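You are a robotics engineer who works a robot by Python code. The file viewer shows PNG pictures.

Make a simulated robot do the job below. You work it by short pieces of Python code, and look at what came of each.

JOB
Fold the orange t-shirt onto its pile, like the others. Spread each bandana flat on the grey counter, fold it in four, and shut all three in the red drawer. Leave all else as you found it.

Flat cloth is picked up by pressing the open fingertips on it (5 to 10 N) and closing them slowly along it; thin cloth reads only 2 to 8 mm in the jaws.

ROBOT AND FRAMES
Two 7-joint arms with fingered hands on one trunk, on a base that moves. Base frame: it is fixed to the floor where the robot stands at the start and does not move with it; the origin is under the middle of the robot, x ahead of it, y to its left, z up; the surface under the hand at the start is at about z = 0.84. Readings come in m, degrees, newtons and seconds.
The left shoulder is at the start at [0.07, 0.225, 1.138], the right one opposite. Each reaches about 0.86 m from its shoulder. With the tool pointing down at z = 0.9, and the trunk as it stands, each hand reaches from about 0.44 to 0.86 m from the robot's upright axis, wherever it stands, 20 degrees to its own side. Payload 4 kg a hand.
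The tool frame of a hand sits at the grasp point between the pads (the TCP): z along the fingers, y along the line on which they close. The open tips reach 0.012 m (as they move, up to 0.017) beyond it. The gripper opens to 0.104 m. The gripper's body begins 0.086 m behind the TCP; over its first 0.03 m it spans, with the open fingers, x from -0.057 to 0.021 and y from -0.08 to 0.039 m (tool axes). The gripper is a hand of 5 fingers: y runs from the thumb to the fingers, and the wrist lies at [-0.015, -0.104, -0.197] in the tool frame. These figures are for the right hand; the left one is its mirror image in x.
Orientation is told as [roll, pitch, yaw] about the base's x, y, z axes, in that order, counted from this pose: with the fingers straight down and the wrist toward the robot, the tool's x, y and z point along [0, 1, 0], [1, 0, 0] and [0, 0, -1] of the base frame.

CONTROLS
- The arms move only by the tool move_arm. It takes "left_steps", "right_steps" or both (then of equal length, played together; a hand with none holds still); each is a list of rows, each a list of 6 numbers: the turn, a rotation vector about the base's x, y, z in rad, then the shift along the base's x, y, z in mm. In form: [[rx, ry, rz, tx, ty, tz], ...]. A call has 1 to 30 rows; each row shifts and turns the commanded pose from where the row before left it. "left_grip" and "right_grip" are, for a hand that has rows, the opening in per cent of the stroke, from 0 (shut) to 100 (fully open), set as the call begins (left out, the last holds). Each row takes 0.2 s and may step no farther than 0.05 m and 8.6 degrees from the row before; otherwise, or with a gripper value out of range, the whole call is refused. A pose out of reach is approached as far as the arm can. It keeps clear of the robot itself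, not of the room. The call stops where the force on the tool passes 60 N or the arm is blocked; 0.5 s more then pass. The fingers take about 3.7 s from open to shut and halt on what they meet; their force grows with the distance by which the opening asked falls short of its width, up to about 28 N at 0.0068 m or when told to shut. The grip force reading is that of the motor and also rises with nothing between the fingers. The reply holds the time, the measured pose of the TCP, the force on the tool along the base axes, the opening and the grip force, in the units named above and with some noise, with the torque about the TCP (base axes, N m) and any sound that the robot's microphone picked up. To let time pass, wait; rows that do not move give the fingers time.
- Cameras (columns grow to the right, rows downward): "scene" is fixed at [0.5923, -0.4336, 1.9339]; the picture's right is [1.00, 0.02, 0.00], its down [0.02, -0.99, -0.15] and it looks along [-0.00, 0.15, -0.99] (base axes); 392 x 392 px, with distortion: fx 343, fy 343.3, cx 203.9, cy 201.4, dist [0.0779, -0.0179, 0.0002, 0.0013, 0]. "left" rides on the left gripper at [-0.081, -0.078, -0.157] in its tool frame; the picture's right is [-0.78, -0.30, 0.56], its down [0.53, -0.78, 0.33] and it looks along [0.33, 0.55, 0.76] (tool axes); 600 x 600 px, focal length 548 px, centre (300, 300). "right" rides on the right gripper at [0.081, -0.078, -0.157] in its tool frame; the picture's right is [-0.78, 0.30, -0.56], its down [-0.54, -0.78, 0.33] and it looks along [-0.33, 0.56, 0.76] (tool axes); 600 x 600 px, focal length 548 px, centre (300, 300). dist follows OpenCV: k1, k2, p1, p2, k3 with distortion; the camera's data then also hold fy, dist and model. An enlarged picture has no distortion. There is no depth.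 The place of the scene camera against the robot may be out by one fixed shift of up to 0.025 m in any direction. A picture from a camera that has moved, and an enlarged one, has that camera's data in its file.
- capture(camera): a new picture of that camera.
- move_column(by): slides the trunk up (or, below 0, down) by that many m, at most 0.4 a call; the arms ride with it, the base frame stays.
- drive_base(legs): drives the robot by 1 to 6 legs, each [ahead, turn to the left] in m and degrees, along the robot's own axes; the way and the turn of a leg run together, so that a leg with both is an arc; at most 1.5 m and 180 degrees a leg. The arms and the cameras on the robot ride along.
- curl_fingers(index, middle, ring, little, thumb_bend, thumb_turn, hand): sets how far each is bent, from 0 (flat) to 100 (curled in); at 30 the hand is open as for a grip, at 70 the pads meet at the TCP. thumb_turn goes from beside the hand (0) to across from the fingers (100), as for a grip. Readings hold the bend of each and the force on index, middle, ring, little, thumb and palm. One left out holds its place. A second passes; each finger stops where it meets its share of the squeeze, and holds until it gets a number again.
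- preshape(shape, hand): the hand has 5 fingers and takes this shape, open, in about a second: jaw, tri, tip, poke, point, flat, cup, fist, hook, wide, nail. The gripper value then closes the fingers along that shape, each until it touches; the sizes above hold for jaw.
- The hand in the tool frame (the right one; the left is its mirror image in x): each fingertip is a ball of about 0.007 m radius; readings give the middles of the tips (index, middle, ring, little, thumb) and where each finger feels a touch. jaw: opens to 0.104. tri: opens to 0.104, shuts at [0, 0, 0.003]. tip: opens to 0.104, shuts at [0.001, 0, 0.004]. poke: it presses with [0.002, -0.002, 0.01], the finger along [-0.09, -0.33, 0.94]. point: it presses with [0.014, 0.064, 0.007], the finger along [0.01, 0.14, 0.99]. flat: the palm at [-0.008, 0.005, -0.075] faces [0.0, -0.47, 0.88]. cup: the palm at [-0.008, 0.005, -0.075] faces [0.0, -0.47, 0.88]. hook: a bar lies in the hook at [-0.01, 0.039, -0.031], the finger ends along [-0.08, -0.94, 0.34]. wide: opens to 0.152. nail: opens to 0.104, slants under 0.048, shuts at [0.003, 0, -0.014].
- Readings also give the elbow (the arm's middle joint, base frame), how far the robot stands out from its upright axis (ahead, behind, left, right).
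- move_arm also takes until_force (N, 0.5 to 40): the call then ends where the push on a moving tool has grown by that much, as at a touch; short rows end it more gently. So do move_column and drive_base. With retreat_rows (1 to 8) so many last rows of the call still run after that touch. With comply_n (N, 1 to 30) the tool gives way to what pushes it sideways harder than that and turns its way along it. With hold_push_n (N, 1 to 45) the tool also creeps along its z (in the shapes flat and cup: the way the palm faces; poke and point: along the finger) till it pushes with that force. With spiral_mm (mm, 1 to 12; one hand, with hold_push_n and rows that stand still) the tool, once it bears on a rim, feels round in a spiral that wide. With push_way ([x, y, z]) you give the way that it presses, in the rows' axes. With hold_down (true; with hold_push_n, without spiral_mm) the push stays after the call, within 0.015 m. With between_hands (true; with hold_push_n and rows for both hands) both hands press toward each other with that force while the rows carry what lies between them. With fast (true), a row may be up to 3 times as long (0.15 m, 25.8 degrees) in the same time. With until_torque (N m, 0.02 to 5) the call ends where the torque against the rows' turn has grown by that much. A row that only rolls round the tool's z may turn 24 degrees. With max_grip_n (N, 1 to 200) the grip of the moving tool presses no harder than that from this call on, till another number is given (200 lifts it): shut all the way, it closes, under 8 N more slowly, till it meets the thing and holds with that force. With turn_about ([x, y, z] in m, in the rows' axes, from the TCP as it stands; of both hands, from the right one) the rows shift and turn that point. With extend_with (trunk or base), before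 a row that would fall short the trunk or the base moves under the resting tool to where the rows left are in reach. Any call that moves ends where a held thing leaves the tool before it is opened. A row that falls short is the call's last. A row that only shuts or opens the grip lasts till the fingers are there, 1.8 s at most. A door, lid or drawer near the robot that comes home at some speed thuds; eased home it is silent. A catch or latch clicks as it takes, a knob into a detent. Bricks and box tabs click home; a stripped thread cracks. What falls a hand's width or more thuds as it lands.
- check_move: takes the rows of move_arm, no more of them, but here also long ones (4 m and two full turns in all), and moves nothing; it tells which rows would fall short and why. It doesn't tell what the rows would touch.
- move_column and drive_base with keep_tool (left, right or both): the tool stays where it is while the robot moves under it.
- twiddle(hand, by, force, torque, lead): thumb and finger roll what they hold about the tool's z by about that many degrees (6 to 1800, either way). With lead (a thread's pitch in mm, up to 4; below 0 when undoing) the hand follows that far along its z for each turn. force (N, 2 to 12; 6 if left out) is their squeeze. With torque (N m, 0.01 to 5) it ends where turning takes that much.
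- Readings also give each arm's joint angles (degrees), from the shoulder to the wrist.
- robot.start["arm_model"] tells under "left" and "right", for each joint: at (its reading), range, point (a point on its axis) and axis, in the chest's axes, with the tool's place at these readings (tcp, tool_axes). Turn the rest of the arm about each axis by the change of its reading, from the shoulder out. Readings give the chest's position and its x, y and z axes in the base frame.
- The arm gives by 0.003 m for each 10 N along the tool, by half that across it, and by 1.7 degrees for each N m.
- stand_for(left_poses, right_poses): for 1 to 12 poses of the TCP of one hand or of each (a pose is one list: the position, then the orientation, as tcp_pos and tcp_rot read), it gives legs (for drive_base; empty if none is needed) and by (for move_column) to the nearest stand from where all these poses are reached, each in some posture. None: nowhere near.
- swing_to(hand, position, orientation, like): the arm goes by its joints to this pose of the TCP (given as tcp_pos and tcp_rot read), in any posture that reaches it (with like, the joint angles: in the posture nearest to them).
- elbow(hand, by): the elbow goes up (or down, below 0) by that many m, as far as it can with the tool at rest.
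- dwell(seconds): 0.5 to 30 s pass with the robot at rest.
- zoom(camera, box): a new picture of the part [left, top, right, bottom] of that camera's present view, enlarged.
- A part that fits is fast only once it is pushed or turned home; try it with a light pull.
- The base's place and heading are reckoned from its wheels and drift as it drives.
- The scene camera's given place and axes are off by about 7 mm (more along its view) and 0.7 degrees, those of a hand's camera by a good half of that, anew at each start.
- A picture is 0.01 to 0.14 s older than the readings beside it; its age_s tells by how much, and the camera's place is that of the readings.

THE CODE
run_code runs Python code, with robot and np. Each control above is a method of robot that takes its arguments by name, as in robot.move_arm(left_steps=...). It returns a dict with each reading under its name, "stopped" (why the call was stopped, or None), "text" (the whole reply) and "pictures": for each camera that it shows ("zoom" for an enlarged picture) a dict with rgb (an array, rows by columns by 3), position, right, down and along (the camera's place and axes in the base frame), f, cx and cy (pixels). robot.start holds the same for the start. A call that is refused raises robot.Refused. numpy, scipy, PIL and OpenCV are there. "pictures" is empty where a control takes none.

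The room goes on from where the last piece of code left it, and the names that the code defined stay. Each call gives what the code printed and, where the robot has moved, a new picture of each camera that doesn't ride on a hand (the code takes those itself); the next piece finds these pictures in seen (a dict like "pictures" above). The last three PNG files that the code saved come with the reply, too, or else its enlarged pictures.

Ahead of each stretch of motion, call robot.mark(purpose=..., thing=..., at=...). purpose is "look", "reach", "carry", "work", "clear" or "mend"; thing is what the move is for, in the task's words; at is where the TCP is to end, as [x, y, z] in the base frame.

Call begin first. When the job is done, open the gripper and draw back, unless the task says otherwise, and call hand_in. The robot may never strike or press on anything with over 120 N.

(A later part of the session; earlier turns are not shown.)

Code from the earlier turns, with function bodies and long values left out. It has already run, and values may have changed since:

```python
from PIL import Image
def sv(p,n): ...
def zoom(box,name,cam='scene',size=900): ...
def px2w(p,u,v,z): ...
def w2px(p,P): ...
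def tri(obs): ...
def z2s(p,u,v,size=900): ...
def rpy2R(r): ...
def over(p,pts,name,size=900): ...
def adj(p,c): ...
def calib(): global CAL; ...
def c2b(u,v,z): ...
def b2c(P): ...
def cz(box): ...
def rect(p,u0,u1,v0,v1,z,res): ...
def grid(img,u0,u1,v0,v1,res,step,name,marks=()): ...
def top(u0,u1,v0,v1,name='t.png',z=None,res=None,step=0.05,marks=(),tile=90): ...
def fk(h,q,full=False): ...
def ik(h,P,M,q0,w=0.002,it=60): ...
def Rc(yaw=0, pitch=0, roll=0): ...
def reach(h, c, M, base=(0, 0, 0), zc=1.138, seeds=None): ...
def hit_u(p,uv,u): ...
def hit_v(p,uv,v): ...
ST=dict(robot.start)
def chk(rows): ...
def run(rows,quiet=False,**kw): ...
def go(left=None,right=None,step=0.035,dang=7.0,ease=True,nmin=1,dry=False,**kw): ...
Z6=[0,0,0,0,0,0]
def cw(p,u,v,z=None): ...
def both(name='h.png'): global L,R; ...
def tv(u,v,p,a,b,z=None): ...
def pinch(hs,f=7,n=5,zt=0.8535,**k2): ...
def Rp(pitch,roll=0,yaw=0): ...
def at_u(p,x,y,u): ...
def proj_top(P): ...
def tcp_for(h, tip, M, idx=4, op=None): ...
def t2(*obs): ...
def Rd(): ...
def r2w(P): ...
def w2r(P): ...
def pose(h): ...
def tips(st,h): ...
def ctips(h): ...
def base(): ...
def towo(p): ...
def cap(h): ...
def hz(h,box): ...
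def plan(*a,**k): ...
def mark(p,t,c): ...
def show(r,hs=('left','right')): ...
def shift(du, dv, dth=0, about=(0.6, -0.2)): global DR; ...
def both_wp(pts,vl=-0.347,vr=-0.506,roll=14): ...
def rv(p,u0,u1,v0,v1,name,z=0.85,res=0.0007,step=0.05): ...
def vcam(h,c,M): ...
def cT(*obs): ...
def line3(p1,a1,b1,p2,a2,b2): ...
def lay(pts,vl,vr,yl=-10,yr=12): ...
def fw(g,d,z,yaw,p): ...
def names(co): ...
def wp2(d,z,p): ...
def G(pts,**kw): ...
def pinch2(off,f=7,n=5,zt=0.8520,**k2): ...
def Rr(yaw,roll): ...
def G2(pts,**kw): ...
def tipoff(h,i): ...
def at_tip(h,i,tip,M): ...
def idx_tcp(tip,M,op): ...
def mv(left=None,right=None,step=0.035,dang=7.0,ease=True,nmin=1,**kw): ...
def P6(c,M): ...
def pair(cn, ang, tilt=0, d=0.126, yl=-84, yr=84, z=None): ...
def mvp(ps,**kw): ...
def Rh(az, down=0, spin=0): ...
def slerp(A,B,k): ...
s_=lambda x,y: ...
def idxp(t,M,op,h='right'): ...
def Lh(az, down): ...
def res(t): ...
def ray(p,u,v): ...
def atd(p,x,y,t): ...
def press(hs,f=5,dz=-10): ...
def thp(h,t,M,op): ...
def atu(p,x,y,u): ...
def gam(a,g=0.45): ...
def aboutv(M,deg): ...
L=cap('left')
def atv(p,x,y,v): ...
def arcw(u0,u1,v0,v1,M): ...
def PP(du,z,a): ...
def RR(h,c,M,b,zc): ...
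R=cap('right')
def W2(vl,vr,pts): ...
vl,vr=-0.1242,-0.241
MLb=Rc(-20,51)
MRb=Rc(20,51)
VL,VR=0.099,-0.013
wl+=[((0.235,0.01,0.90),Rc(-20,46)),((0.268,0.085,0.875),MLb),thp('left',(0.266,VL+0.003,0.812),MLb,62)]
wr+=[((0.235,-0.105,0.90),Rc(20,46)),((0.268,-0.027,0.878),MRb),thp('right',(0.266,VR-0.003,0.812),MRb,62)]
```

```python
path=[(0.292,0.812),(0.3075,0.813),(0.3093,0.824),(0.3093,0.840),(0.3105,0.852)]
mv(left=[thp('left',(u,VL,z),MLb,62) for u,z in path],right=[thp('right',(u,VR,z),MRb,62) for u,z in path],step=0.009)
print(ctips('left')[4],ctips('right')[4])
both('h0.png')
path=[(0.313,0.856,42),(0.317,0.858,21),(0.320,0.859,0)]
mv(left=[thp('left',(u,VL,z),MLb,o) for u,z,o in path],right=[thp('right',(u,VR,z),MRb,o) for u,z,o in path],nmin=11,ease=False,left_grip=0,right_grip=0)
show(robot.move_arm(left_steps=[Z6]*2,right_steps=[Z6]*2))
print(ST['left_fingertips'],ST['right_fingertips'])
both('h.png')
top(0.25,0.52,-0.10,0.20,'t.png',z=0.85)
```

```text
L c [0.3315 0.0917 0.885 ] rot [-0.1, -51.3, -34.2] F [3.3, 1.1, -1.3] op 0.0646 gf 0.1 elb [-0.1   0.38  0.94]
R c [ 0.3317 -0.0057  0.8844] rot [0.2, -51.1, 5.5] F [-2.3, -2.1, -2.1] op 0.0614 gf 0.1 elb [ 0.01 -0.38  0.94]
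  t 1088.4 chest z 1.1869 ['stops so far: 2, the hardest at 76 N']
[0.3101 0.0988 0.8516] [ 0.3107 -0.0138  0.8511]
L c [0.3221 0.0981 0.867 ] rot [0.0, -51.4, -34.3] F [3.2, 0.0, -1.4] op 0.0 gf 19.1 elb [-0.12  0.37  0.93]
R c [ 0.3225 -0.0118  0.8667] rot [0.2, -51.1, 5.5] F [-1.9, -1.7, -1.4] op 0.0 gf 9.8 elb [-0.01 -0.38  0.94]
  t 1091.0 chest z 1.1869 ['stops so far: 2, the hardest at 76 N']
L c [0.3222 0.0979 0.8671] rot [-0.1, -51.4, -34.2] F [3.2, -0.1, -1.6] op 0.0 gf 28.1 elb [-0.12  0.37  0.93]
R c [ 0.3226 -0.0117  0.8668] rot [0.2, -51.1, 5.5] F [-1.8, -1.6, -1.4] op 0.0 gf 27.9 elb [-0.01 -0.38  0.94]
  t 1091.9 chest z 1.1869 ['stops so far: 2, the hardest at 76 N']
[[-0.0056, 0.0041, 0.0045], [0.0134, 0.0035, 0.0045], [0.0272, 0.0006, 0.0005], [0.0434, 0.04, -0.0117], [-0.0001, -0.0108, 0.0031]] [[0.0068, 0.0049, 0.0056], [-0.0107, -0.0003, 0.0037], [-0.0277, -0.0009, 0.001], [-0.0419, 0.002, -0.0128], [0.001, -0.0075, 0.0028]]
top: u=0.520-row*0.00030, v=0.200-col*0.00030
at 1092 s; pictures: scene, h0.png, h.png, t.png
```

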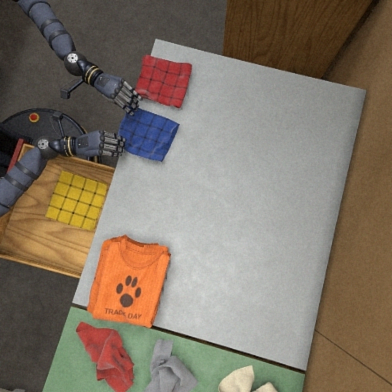

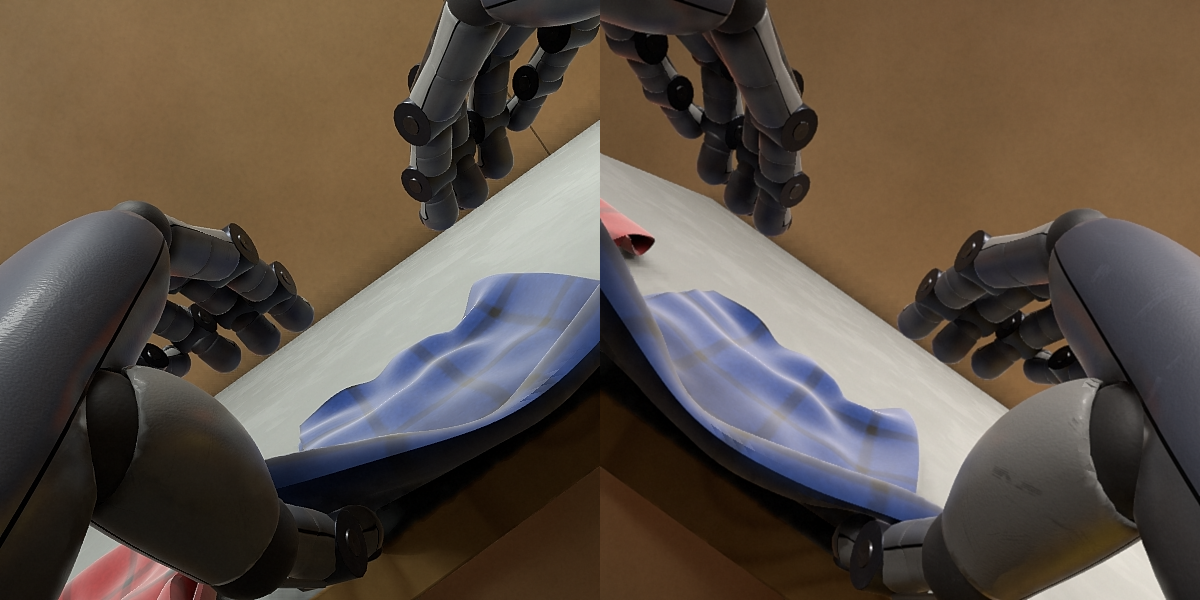

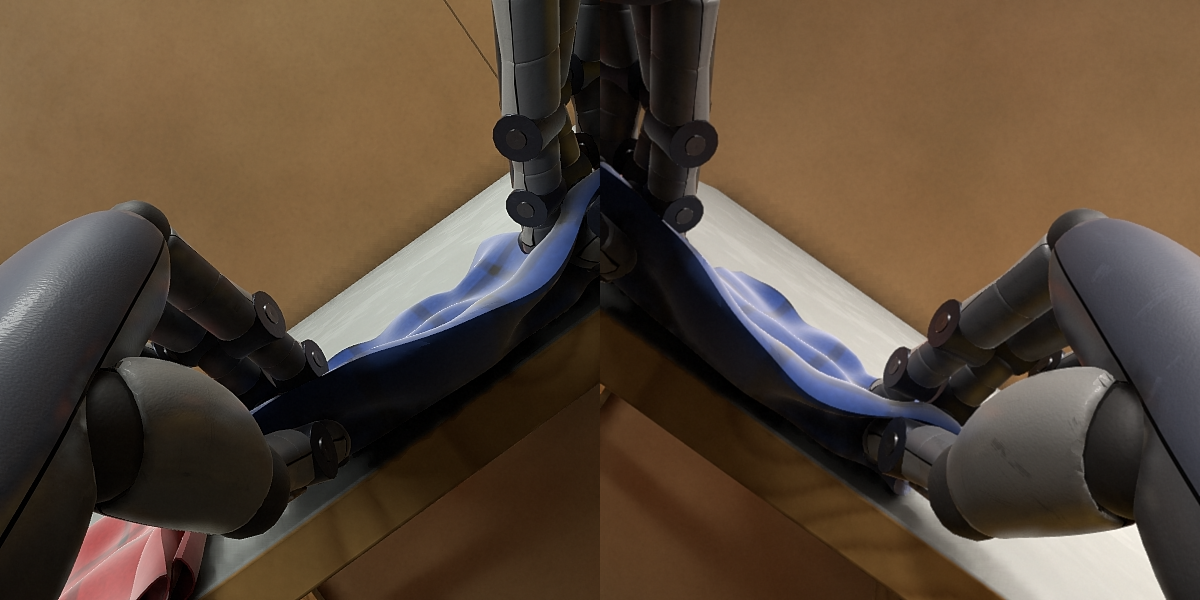

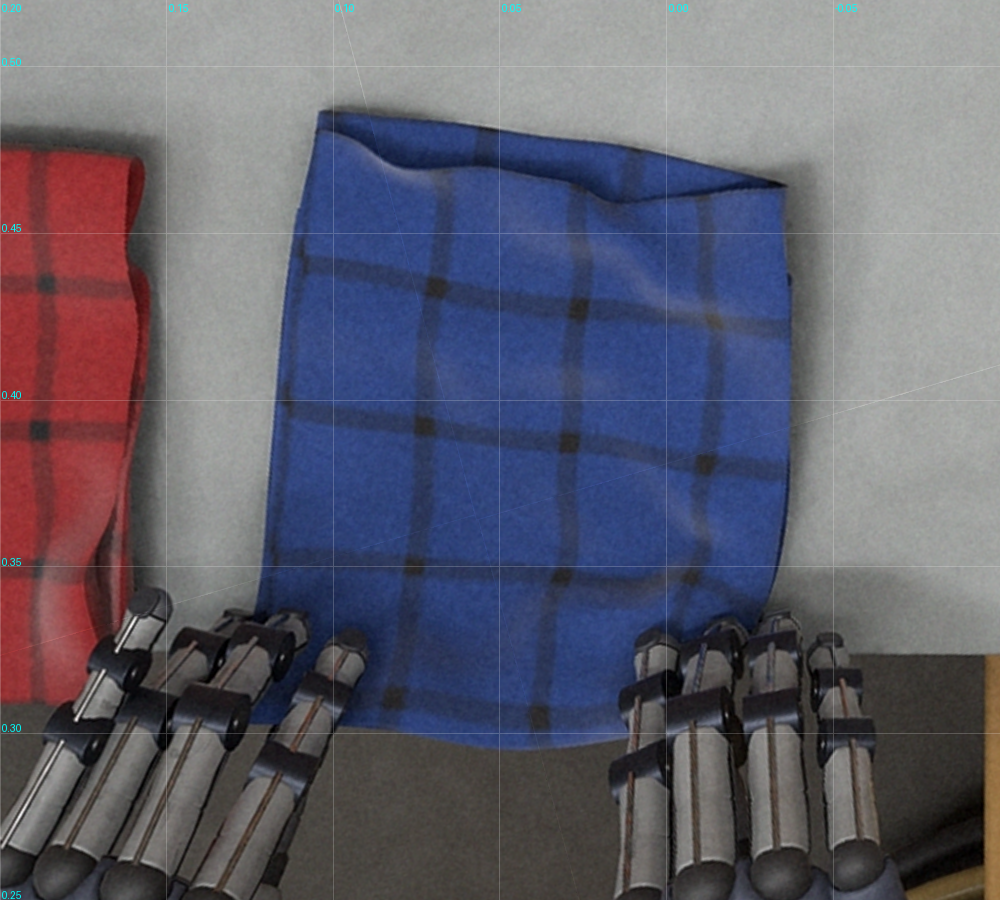

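```python
vl,vr=0.0979,-0.0117
p1=[(0.320,0,0.92,44),(0.308,-0.004,0.978,34),(0.290,-0.04,1.018,27),(0.280,-0.15,1.022,25),(0.277,-0.245,1.005,25),(0.277,-0.268,0.975,25),(0.277,-0.270,0.94,25)]
p2=[(0.268,-0.27,0.912,25),(0.20,-0.27,0.846,25),(0.150,-0.27,0.798,25),(0.124,-0.27,0.779,25)]
wl,wr=W2(vl,vr,p1+p2); go(left=wl,right=wr,step=0.02,dang=4,dry=True)
wl,wr=W2(vl,vr,p1)
mark('carry','blue bandana',(0.124,vr-0.27,0.779))
mv(left=wl,right=wr,step=0.02,dang=4)
both('h.png')
top(0.08,0.40,-0.40,-0.07,'t.png',z=0.778)
```

```text
36 rows every row is in reach
left fingertips at the last pose, as now bent (base frame): [[0.091, -0.206, 0.776], [0.101, -0.19, 0.775], [0.105, -0.176, 0.779], [0.14, -0.18, 0.806], [0.083, -0.193, 0.771]]
right fingertips at the last pose, as now bent (base frame): [[0.068, -0.296, 0.777], [0.065, -0.315, 0.775], [0.065, -0.332, 0.778], [0.064, -0.346, 0.791], [0.057, -0.303, 0.773]]
L c [ 0.2774 -0.1727  0.94  ] rot [0.2, -24.9, -34.1] F [1.9, 0.4, 0.0] op 0.0 gf 28.1 elb [0.09 0.21 1.02]
R c [ 0.2767 -0.2821  0.9402] rot [-0.1, -24.7, 6.3] F [0.0, -0.2, -0.9] op 0.0 gf 27.7 elb [-0.1  -0.58  1.1 ]
  t 1097.4 chest z 1.1873 ['stops so far: 2, the hardest at 76 N']
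top: u=0.400-row*0.00033, v=-0.070-col*0.00033
at 1098 s; pictures: scene, h.png, t.png
```

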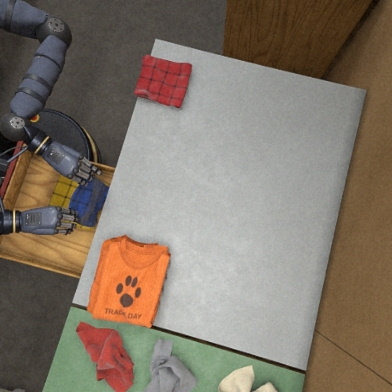

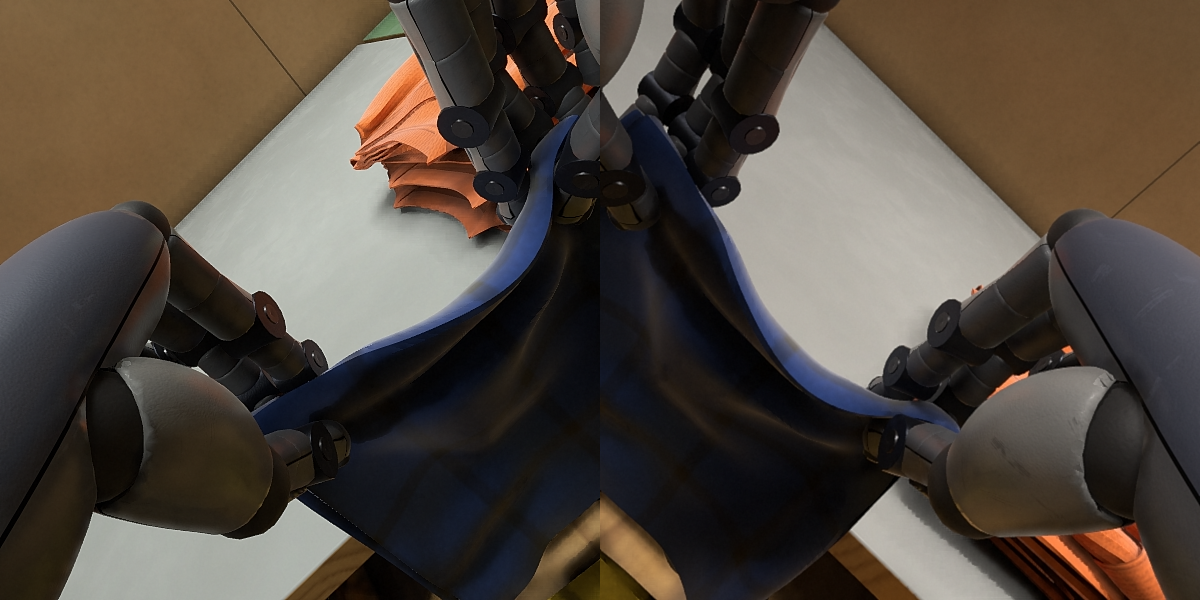

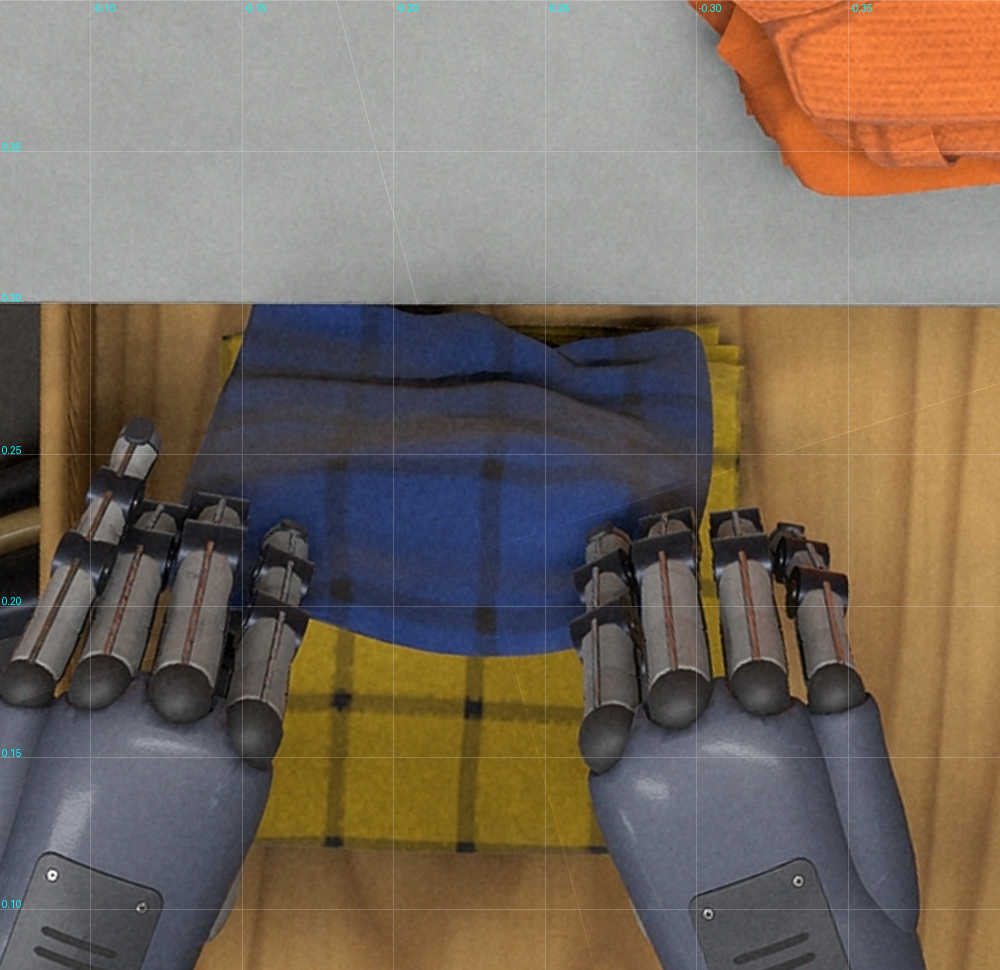

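```python
p2=[(0.253,-0.27,0.918,24),(0.187,-0.27,0.848,24),(0.138,-0.27,0.799,24),(0.113,-0.27,0.780,23)]
wl,wr=W2(vl,vr,p2)
mv(left=wl,right=wr,step=0.014,dang=4)
both('h.png')
top(0.0,0.36,-0.47,-0.07,'t.png',z=0.758)
```

```text
L c [ 0.1126 -0.1718  0.7797] rot [0.2, -22.6, -34.5] F [2.9, -0.3, 0.0] op 0.0 gf 28.3 elb [0.01 0.21 0.92]
R c [ 0.1129 -0.2823  0.78  ] rot [0.1, -23.2, 5.7] F [-1.2, -0.9, 1.5] op 0.0 gf 27.9 elb [-0.19 -0.59  1.07]
  t 1101.9 chest z 1.1873 ['stops so far: 2, the hardest at 76 N']
top: u=0.360-row*0.00040, v=-0.070-col*0.00040
at 1102 s; pictures: scene, h.png, t.png
```

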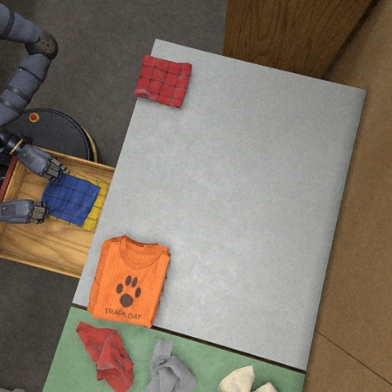

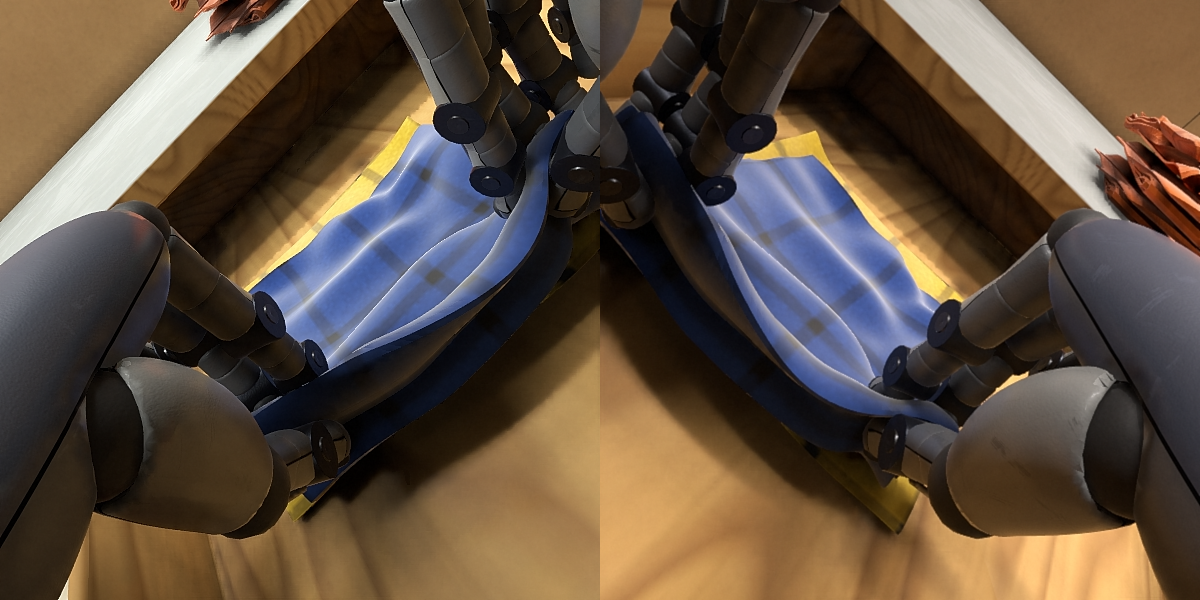

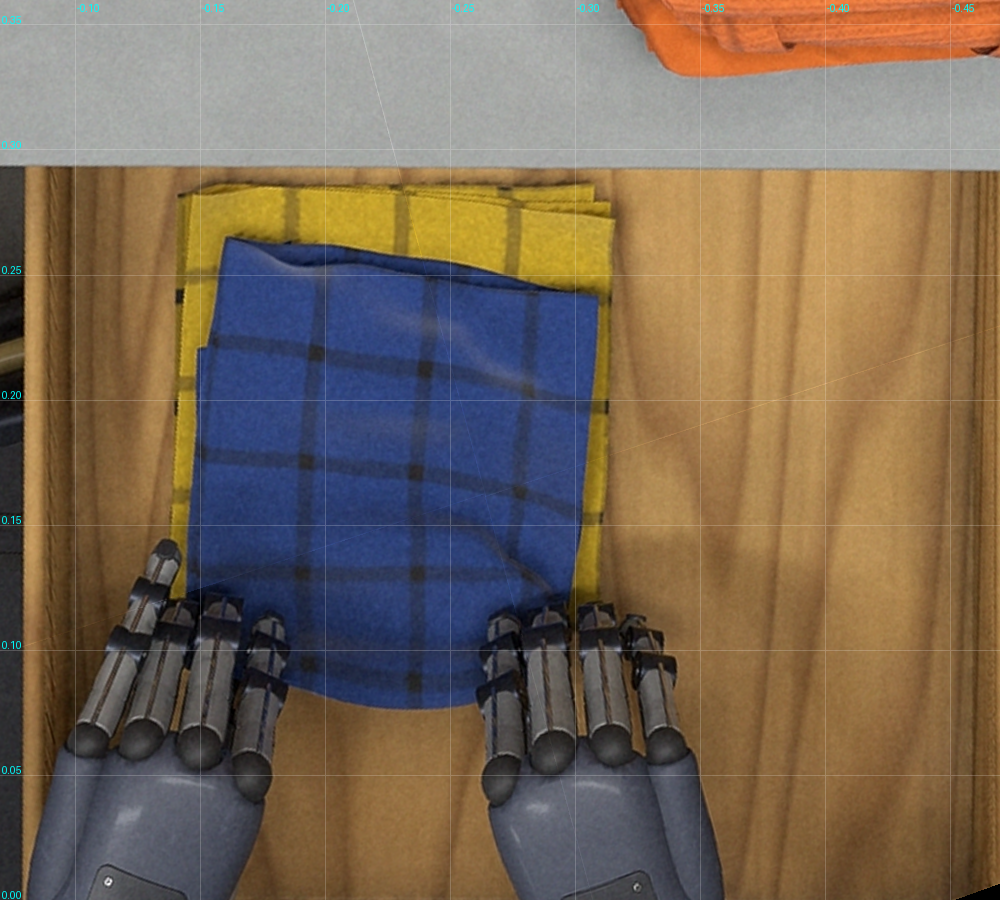

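```python
a=hz('left',[260,200,600,560]); b=hz('right',[0,200,360,560])
def gm(x): return (255*(x/255.)**0.42).astype(np.uint8)
Image.fromarray(np.hstack([gm(a['rgb']),gm(b['rgb'])])).resize((1800,900),Image.LANCZOS).save('h.png')
```

```text
at 1102 s; pictures: h.png
```

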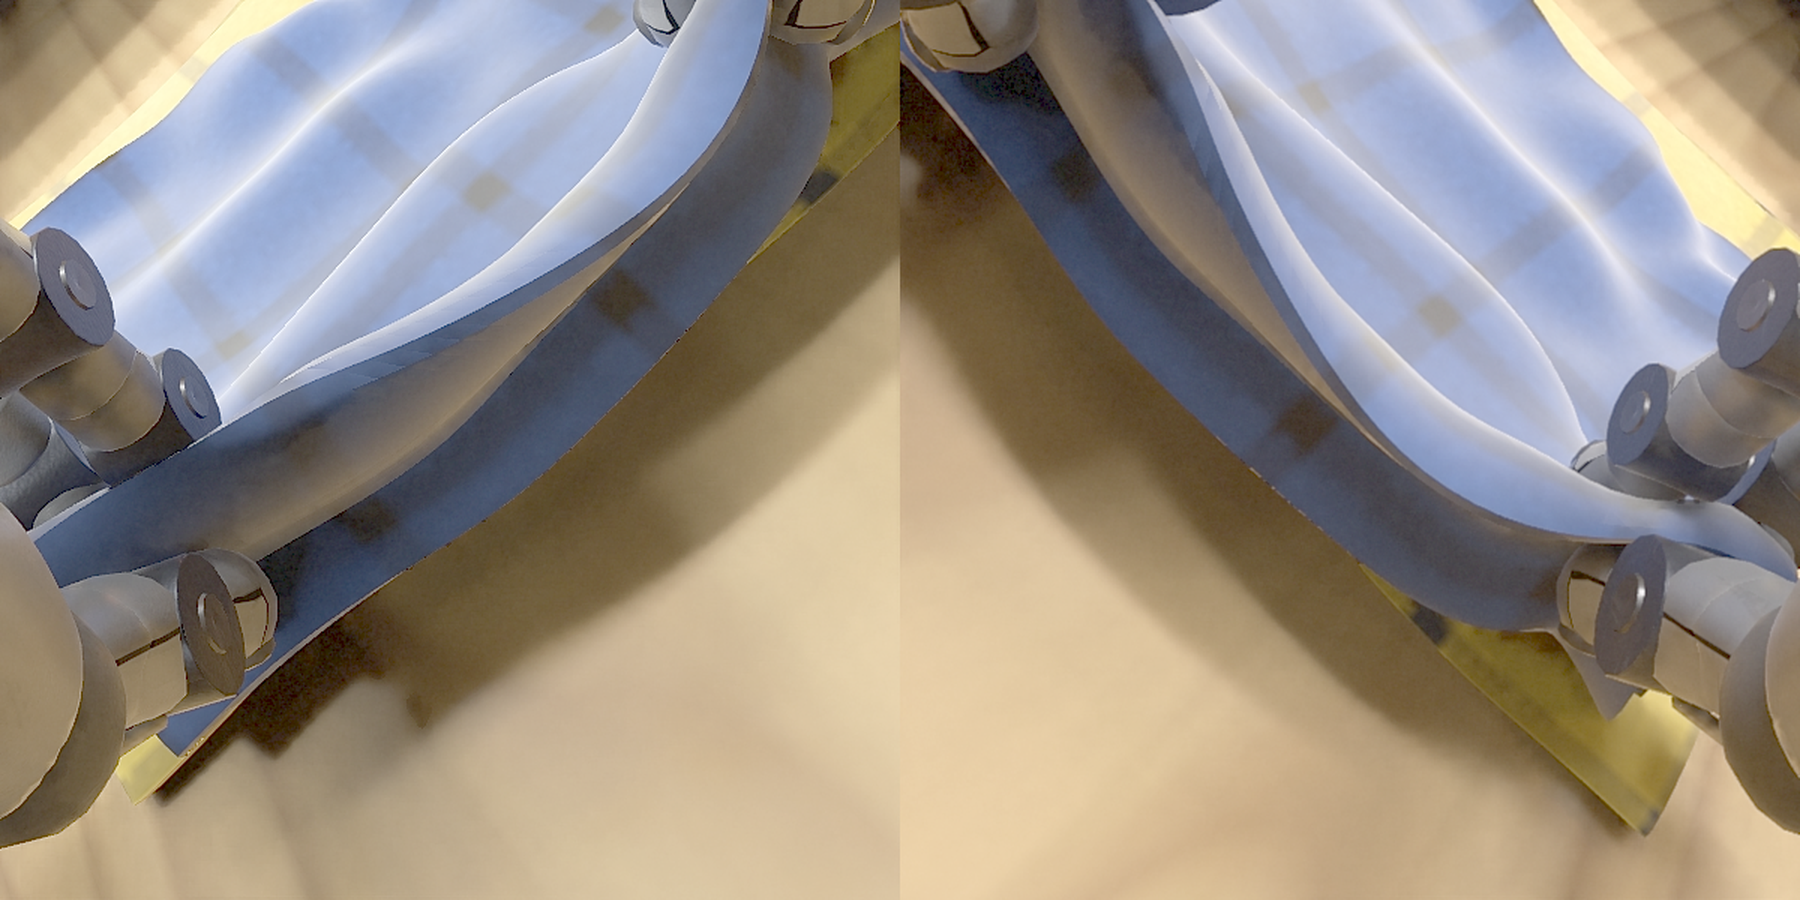

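```python
wl,wr=W2(vl,vr,[(0.099,-0.27,0.777,22)])
mv(left=wl,right=wr,nmin=3,ease=False)
wl,wr=W2(vl,vr,[(0.077,-0.27,0.776,17)])
mark('clear','blue bandana',wr[-1][0])
mv(left=wl,right=wr,nmin=8,ease=False,left_grip=46,right_grip=46)
print(ctips('left')[4],ctips('right')[4])
both('h.png')
top(0.0,0.36,-0.47,-0.07,'t.png',z=0.758)
```

```text
L c [ 0.0987 -0.1726  0.7773] rot [-0.2, -22.2, -34.4] F [2.7, 1.3, -1.6] op 0.0 gf 28.4 elb [0.   0.21 0.92]
R c [ 0.0988 -0.2819  0.7771] rot [-0.1, -22.0, 5.7] F [0.1, -0.3, 0.2] op 0.0 gf 28.4 elb [-0.19 -0.59  1.08]
  t 1102.9 chest z 1.1873 ['stops so far: 2, the hardest at 76 N']
L c [ 0.0774 -0.1719  0.7756] rot [0.1, -17.2, -34.0] F [2.9, 1.0, -0.3] op 0.0482 gf 0.0 elb [-0.    0.2   0.92]
R c [ 0.0774 -0.2816  0.776 ] rot [0.0, -17.0, 5.6] F [0.4, 0.9, 0.1] op 0.0482 gf 0.1 elb [-0.19 -0.59  1.09]
  t 1104.9 chest z 1.1867 ['stops so far: 2, the hardest at 76 N']
[ 0.0495 -0.1622  0.7631] [ 0.0493 -0.2914  0.7631]
top: u=0.360-row*0.00040, v=-0.070-col*0.00040
at 1105 s; pictures: scene, h.png, t.png
```

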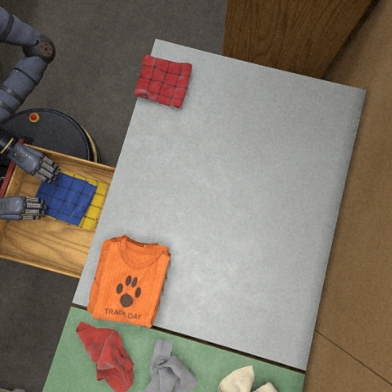

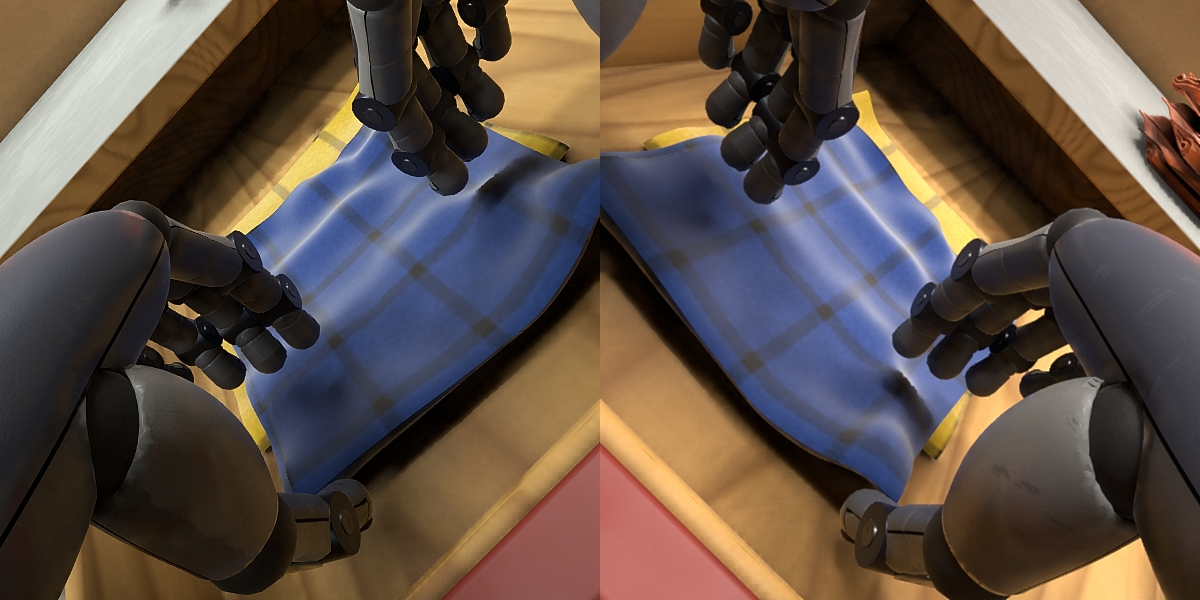

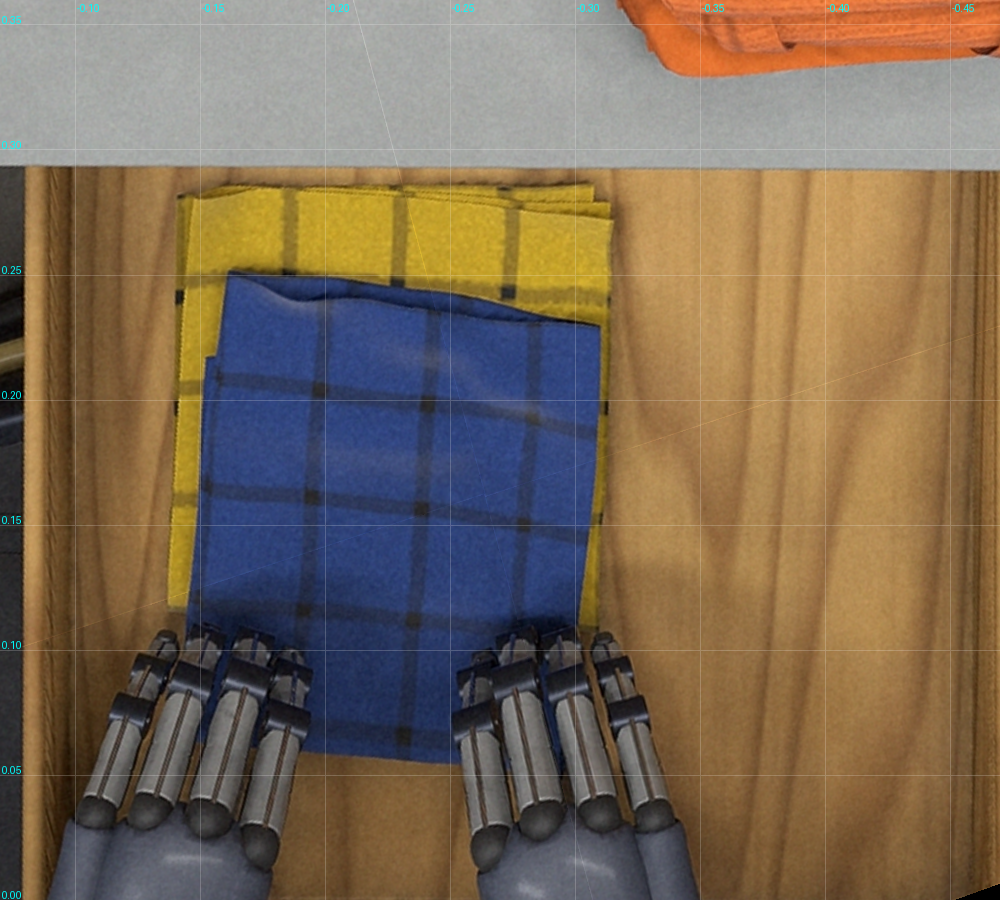

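```python
VL,VR=0.296,0.186
wl,wr=W2(vl,vr,[(0.066,-0.27,0.783,13),(0.074,-0.27,0.83,15),(0.125,-0.22,0.89,30)])
wl+=[((0.21,0.08,0.91),Rc(-14,44)),((0.262,0.27,0.88),Rc(-10,51)),thp('left',(0.264,VL+0.002,0.812),Rc(-10,51),62)]
wr+=[((0.21,-0.035,0.91),Rc(26,44)),((0.262,0.158,0.88),Rc(30,51)),thp('right',(0.264,VR-0.004,0.812),Rc(30,51),62)]
go(left=wl,right=wr,step=0.03,dang=6,dry=True)
exl=[thp('left',(0.31,VL,0.812),Rc(-10,51),62),((0.322,VL,0.867),Rc(-10,51)),((0.30,VL,1.0),Rc(-10,30)),((0.28,0.1,1.02),Rc(-16,25)),((0.27,-0.172,1.0),Rc(-20,25)),((0.26,-0.172,0.92),Rc(-20,25))]
exr=[thp('right',(0.31,VR,0.812),Rc(30,51),62),((0.322,VR,0.867),Rc(30,51)),((0.30,VR,1.0),Rc(30,30)),((0.28,-0.01,1.02),Rc(24,25)),((0.27,-0.282,1.0),Rc(20,25)),((0.26,-0.282,0.92),Rc(20,25))]
go(left=wl+exl,right=wr+exr,step=0.03,dang=6,dry=True)
for w in wr[-1:]+exr[:3]: print(RR('right',*w,base(),1.187))
```

```text
24 rows right hand would fall short: row 5 (row 5: joint 4 at its end (1 is at the shoulder); short by 0.033 m and 5.0 degrees; the last pose is in reach with the trunk moved by -0.05 m; with extend_with the robot looks for a place from which the rows are in reach)
left fingertips at the last pose, as now bent (base frame): [[0.381, 0.199, 0.866], [0.388, 0.214, 0.866], [0.392, 0.231, 0.87], [0.391, 0.248, 0.878], [0.346, 0.221, 0.818]]
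right fingertips at the last pose, as now bent (base frame): [[0.355, 0.129, 0.867], [0.36, 0.113, 0.867], [0.362, 0.097, 0.87], [0.358, 0.079, 0.879], [0.318, 0.113, 0.819]]
49 rows right hand would fall short: row 3, 4 (row 3: joint 4 at its end (1 is at the shoulder); short by 0.066 m and 10.0 degrees; another posture of the arm reaches the last pose; with extend_with the robot looks for a place from which the rows are in reach)
left fingertips at the last pose, as now bent (base frame): [[0.243, -0.253, 0.929], [0.252, -0.239, 0.929], [0.261, -0.224, 0.933], [0.266, -0.21, 0.944], [0.199, -0.215, 0.903]]
right fingertips at the last pose, as now bent (base frame): [[0.224, -0.328, 0.929], [0.226, -0.345, 0.929], [0.226, -0.361, 0.933], [0.225, -0.377, 0.945], [0.167, -0.34, 0.904]]
r e0.000 q[10, -21, -41, 71, -79, -14, 70] el[-0.12, -0.15, 0.89]
r e0.000 q[20, -21, -41, 61, -84, -15, 83] el[-0.07, -0.15, 0.91]
r e0.000 q[17, -20, -40, 70, -64, -16, 61] el[-0.08, -0.15, 0.9]
r e0.000 q[51, -11, -62, 87, -2, -67, 45] el[0.07, -0.2, 0.99]
at 1105 s; pictures: scene
```

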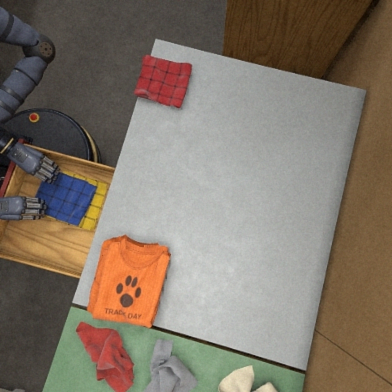

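```python
wl,wr=W2(vl,vr,[(0.066,-0.27,0.783,16),(0.074,-0.27,0.803,22),(0.125,-0.265,0.84,33),(0.185,-0.20,0.89,42)])
wl+=[((0.235,0.09,0.905),Rc(-14,47)),((0.262,0.27,0.88),Rc(-10,51)),thp('left',(0.264,VL+0.002,0.812),Rc(-10,51),62)]
wr+=[((0.235,-0.025,0.905),Rc(26,47)),((0.262,0.158,0.88),Rc(30,51)),thp('right',(0.264,VR-0.004,0.812),Rc(30,51),62)]
go(left=wl,right=wr,step=0.03,dang=6,dry=True)
go(left=wl+exl[:1],right=wr+exr[:1],step=0.035,dang=7,dry=True)
go(left=wl+exl,right=wr+exr,step=0.03,dang=6,dry=True)
```

```text
24 rows every row is in reach
left fingertips at the last pose, as now bent (base frame): [[0.38, 0.199, 0.866], [0.387, 0.214, 0.866], [0.392, 0.231, 0.869], [0.391, 0.248, 0.878], [0.346, 0.221, 0.818]]
right fingertips at the last pose, as now bent (base frame): [[0.355, 0.13, 0.866], [0.36, 0.113, 0.866], [0.362, 0.097, 0.87], [0.358, 0.079, 0.879], [0.318, 0.113, 0.818]]
22 rows every row is in reach
left fingertips at the last pose, as now bent (base frame): [[0.424, 0.186, 0.866], [0.431, 0.201, 0.866], [0.436, 0.218, 0.869], [0.435, 0.235, 0.878], [0.39, 0.208, 0.818]]
right fingertips at the last pose, as now bent (base frame): [[0.401, 0.122, 0.866], [0.405, 0.106, 0.866], [0.407, 0.09, 0.87], [0.404, 0.072, 0.879], [0.363, 0.105, 0.818]]
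49 rows every row is in reach
left fingertips at the last pose, as now bent (base frame): [[0.243, -0.253, 0.929], [0.252, -0.239, 0.929], [0.261, -0.225, 0.933], [0.267, -0.21, 0.945], [0.199, -0.216, 0.904]]
right fingertips at the last pose, as now bent (base frame): [[0.224, -0.328, 0.93], [0.226, -0.345, 0.93], [0.226, -0.361, 0.934], [0.225, -0.377, 0.946], [0.167, -0.34, 0.904]]
at 1105 s; pictures: scene
```

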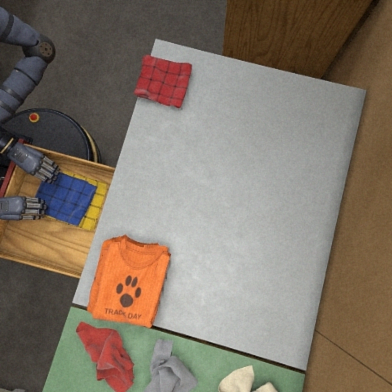

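```python
MLr=Rc(-12,51); MRr=Rc(28,51)
wl=wl[:5]+[((0.262,0.27,0.88),MLr),thp('left',(0.264,VL+0.002,0.812),MLr,62)]
wr=wr[:5]+[((0.262,0.158,0.88),MRr),thp('right',(0.264,VR-0.004,0.812),MRr,62)]
mark('reach','red bandana',wr[-1][0])
mv(left=wl,right=wr,step=0.03,dang=6,left_grip=62,right_grip=62)
print(ctips('left'),ctips('right'),ST['right_joint angles'])
both('h.png')
top(0.0,0.52,-0.36,0.38,'t.png',z=0.84)
a=hz('left',[200,150,600,550]); b=hz('right',[0,150,400,550])
Image.fromarray(np.hstack([gam(a['rgb']),gam(b['rgb'])])).resize((1800,900),Image.LANCZOS).save('h2.png')
```

```text
L c [0.2864 0.2937 0.8439] rot [0.2, -50.7, -26.8] F [2.7, 0.5, -1.5] op 0.0622 gf 0.1 elb [-0.11  0.48  1.1 ]
R c [0.2845 0.1929 0.845 ] rot [-0.2, -50.6, 13.5] F [-3.5, -2.0, -0.2] op 0.0622 gf 0.0 elb [ 0.01 -0.22  0.93]
  t 1110.2 chest z 1.1873 ['stops so far: 2, the hardest at 76 N']
[[0.3122 0.2818 0.8719]
 [0.315  0.298  0.8716]
 [0.3169 0.3151 0.8755]
 [0.312  0.3317 0.8835]
 [0.2633 0.2987 0.8108]] [[0.3062 0.2109 0.8728]
 [0.3143 0.1962 0.8723]
 [0.3191 0.18   0.8753]
 [0.3198 0.1625 0.8854]
 [0.2637 0.1826 0.8126]] [36.8, -7.2, -80.1, 70.5, -55.8, -47.0, 93.6]
top: u=0.520-row*0.00074, v=0.380-col*0.00074
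at 1110 s; pictures: scene, h.png, t.png, h2.png
```

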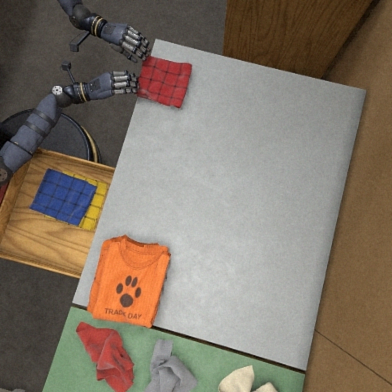

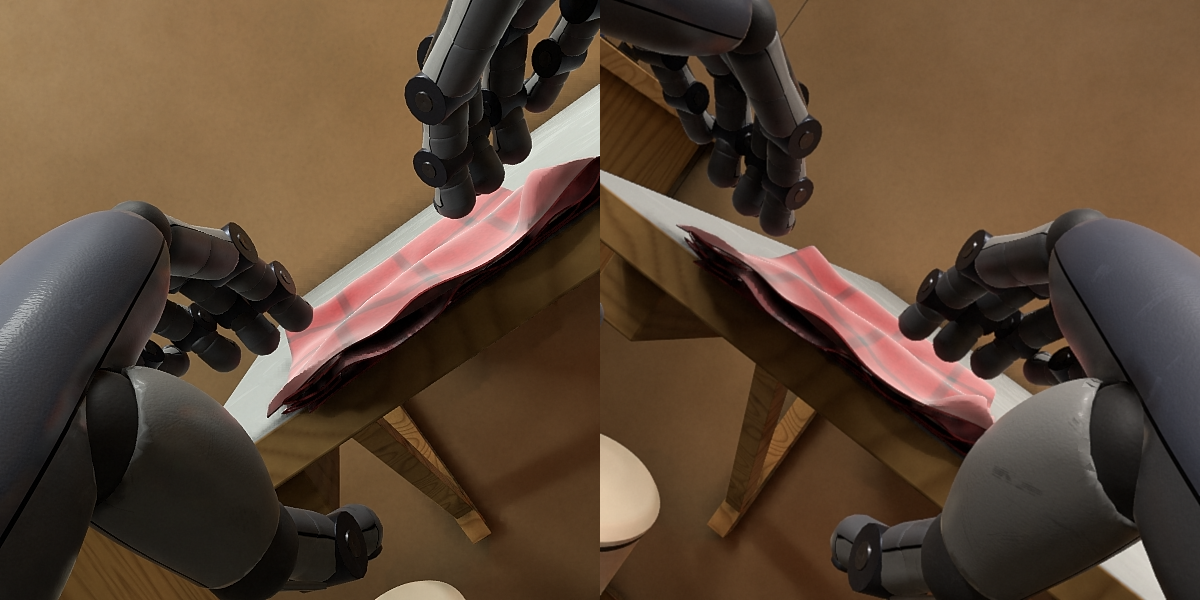

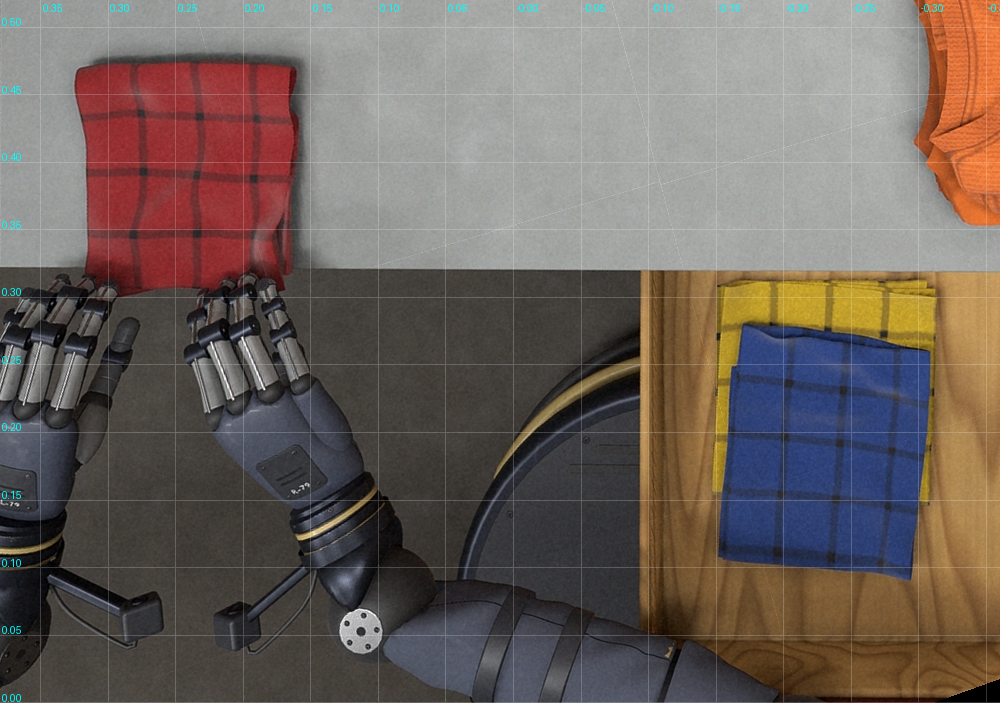

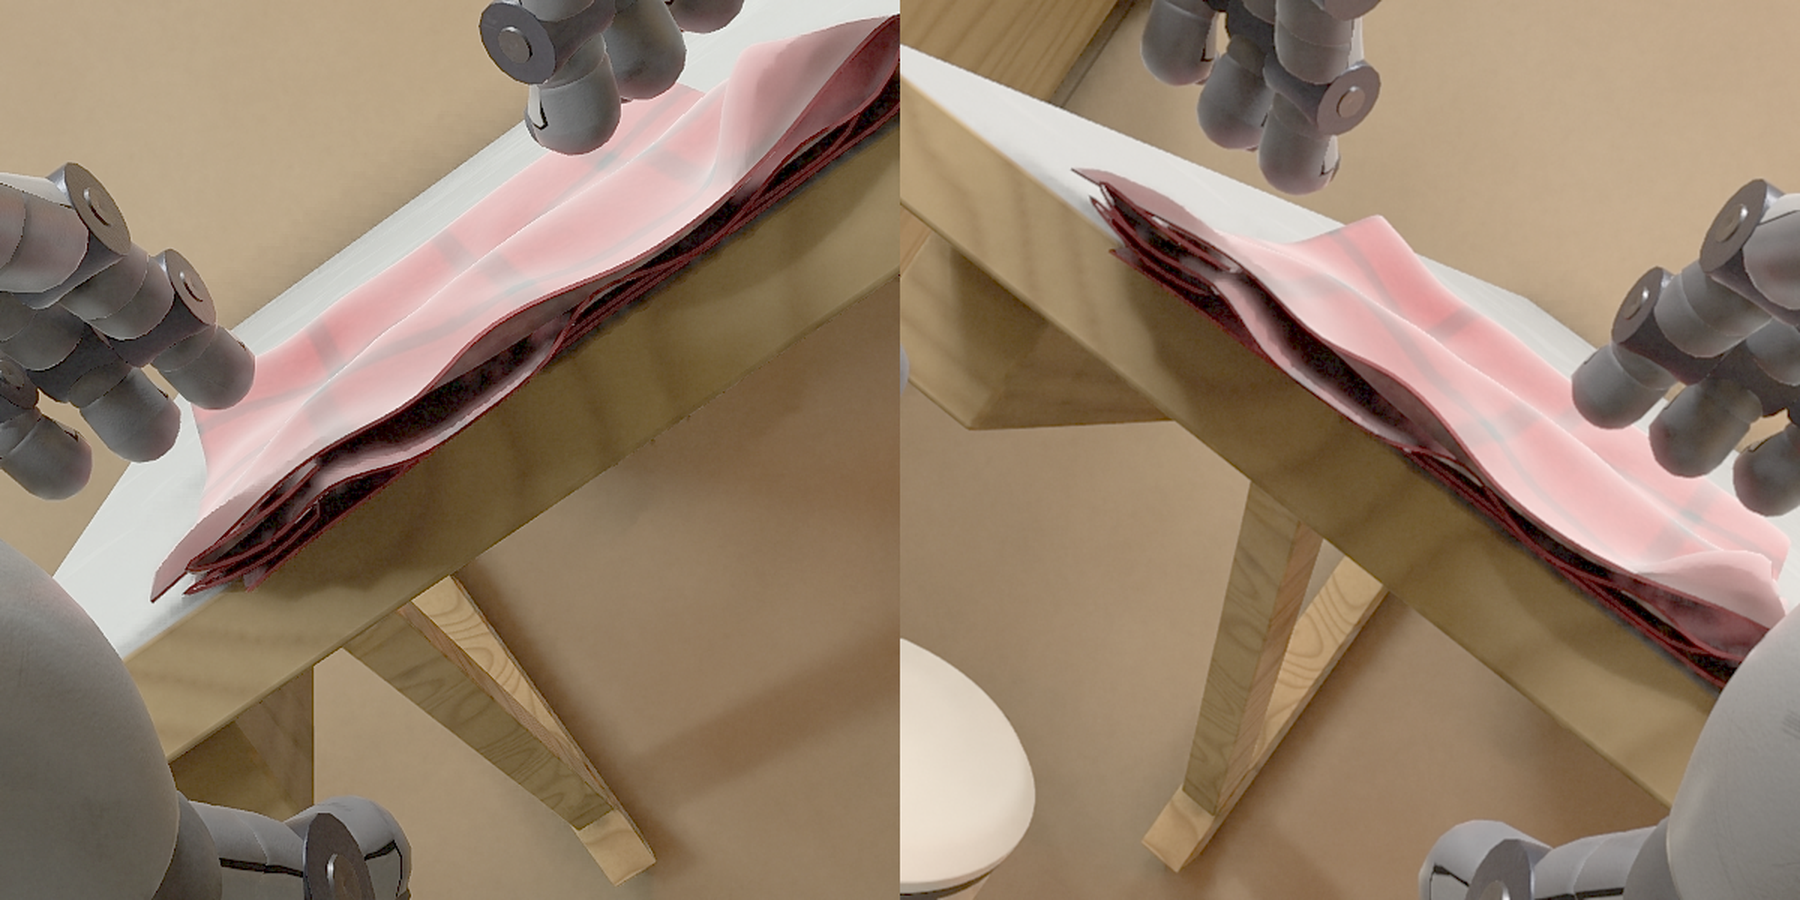

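```python
s=600/900
for nm,pa,pb in (('top',(152,600),(172,170)),('2nd',(187,568),(203,184)),('3rd',(185,592),(190,198)),('bottom',(250,588),(210,252))):
    print(nm,t2((a,pa[0]*s,pa[1]*s),(b,pb[0]*s,pb[1]*s)))
top(0.27,0.40,0.13,0.35,'t.png',z=0.845)
```

```text
top (array([0.3031, 0.3123, 0.8466]), array([0.0006, 0.0006]))
2nd (array([0.2974, 0.3026, 0.8489]), array([0.0004, 0.0004]))
3rd (array([0.305 , 0.3075, 0.8441]), array([0.0006, 0.0006]))
bottom (array([0.3038, 0.2977, 0.8388]), array([0.0005, 0.0005]))
top: u=0.400-row*0.00022, v=0.350-col*0.00022
at 1110 s; pictures: t.png
```

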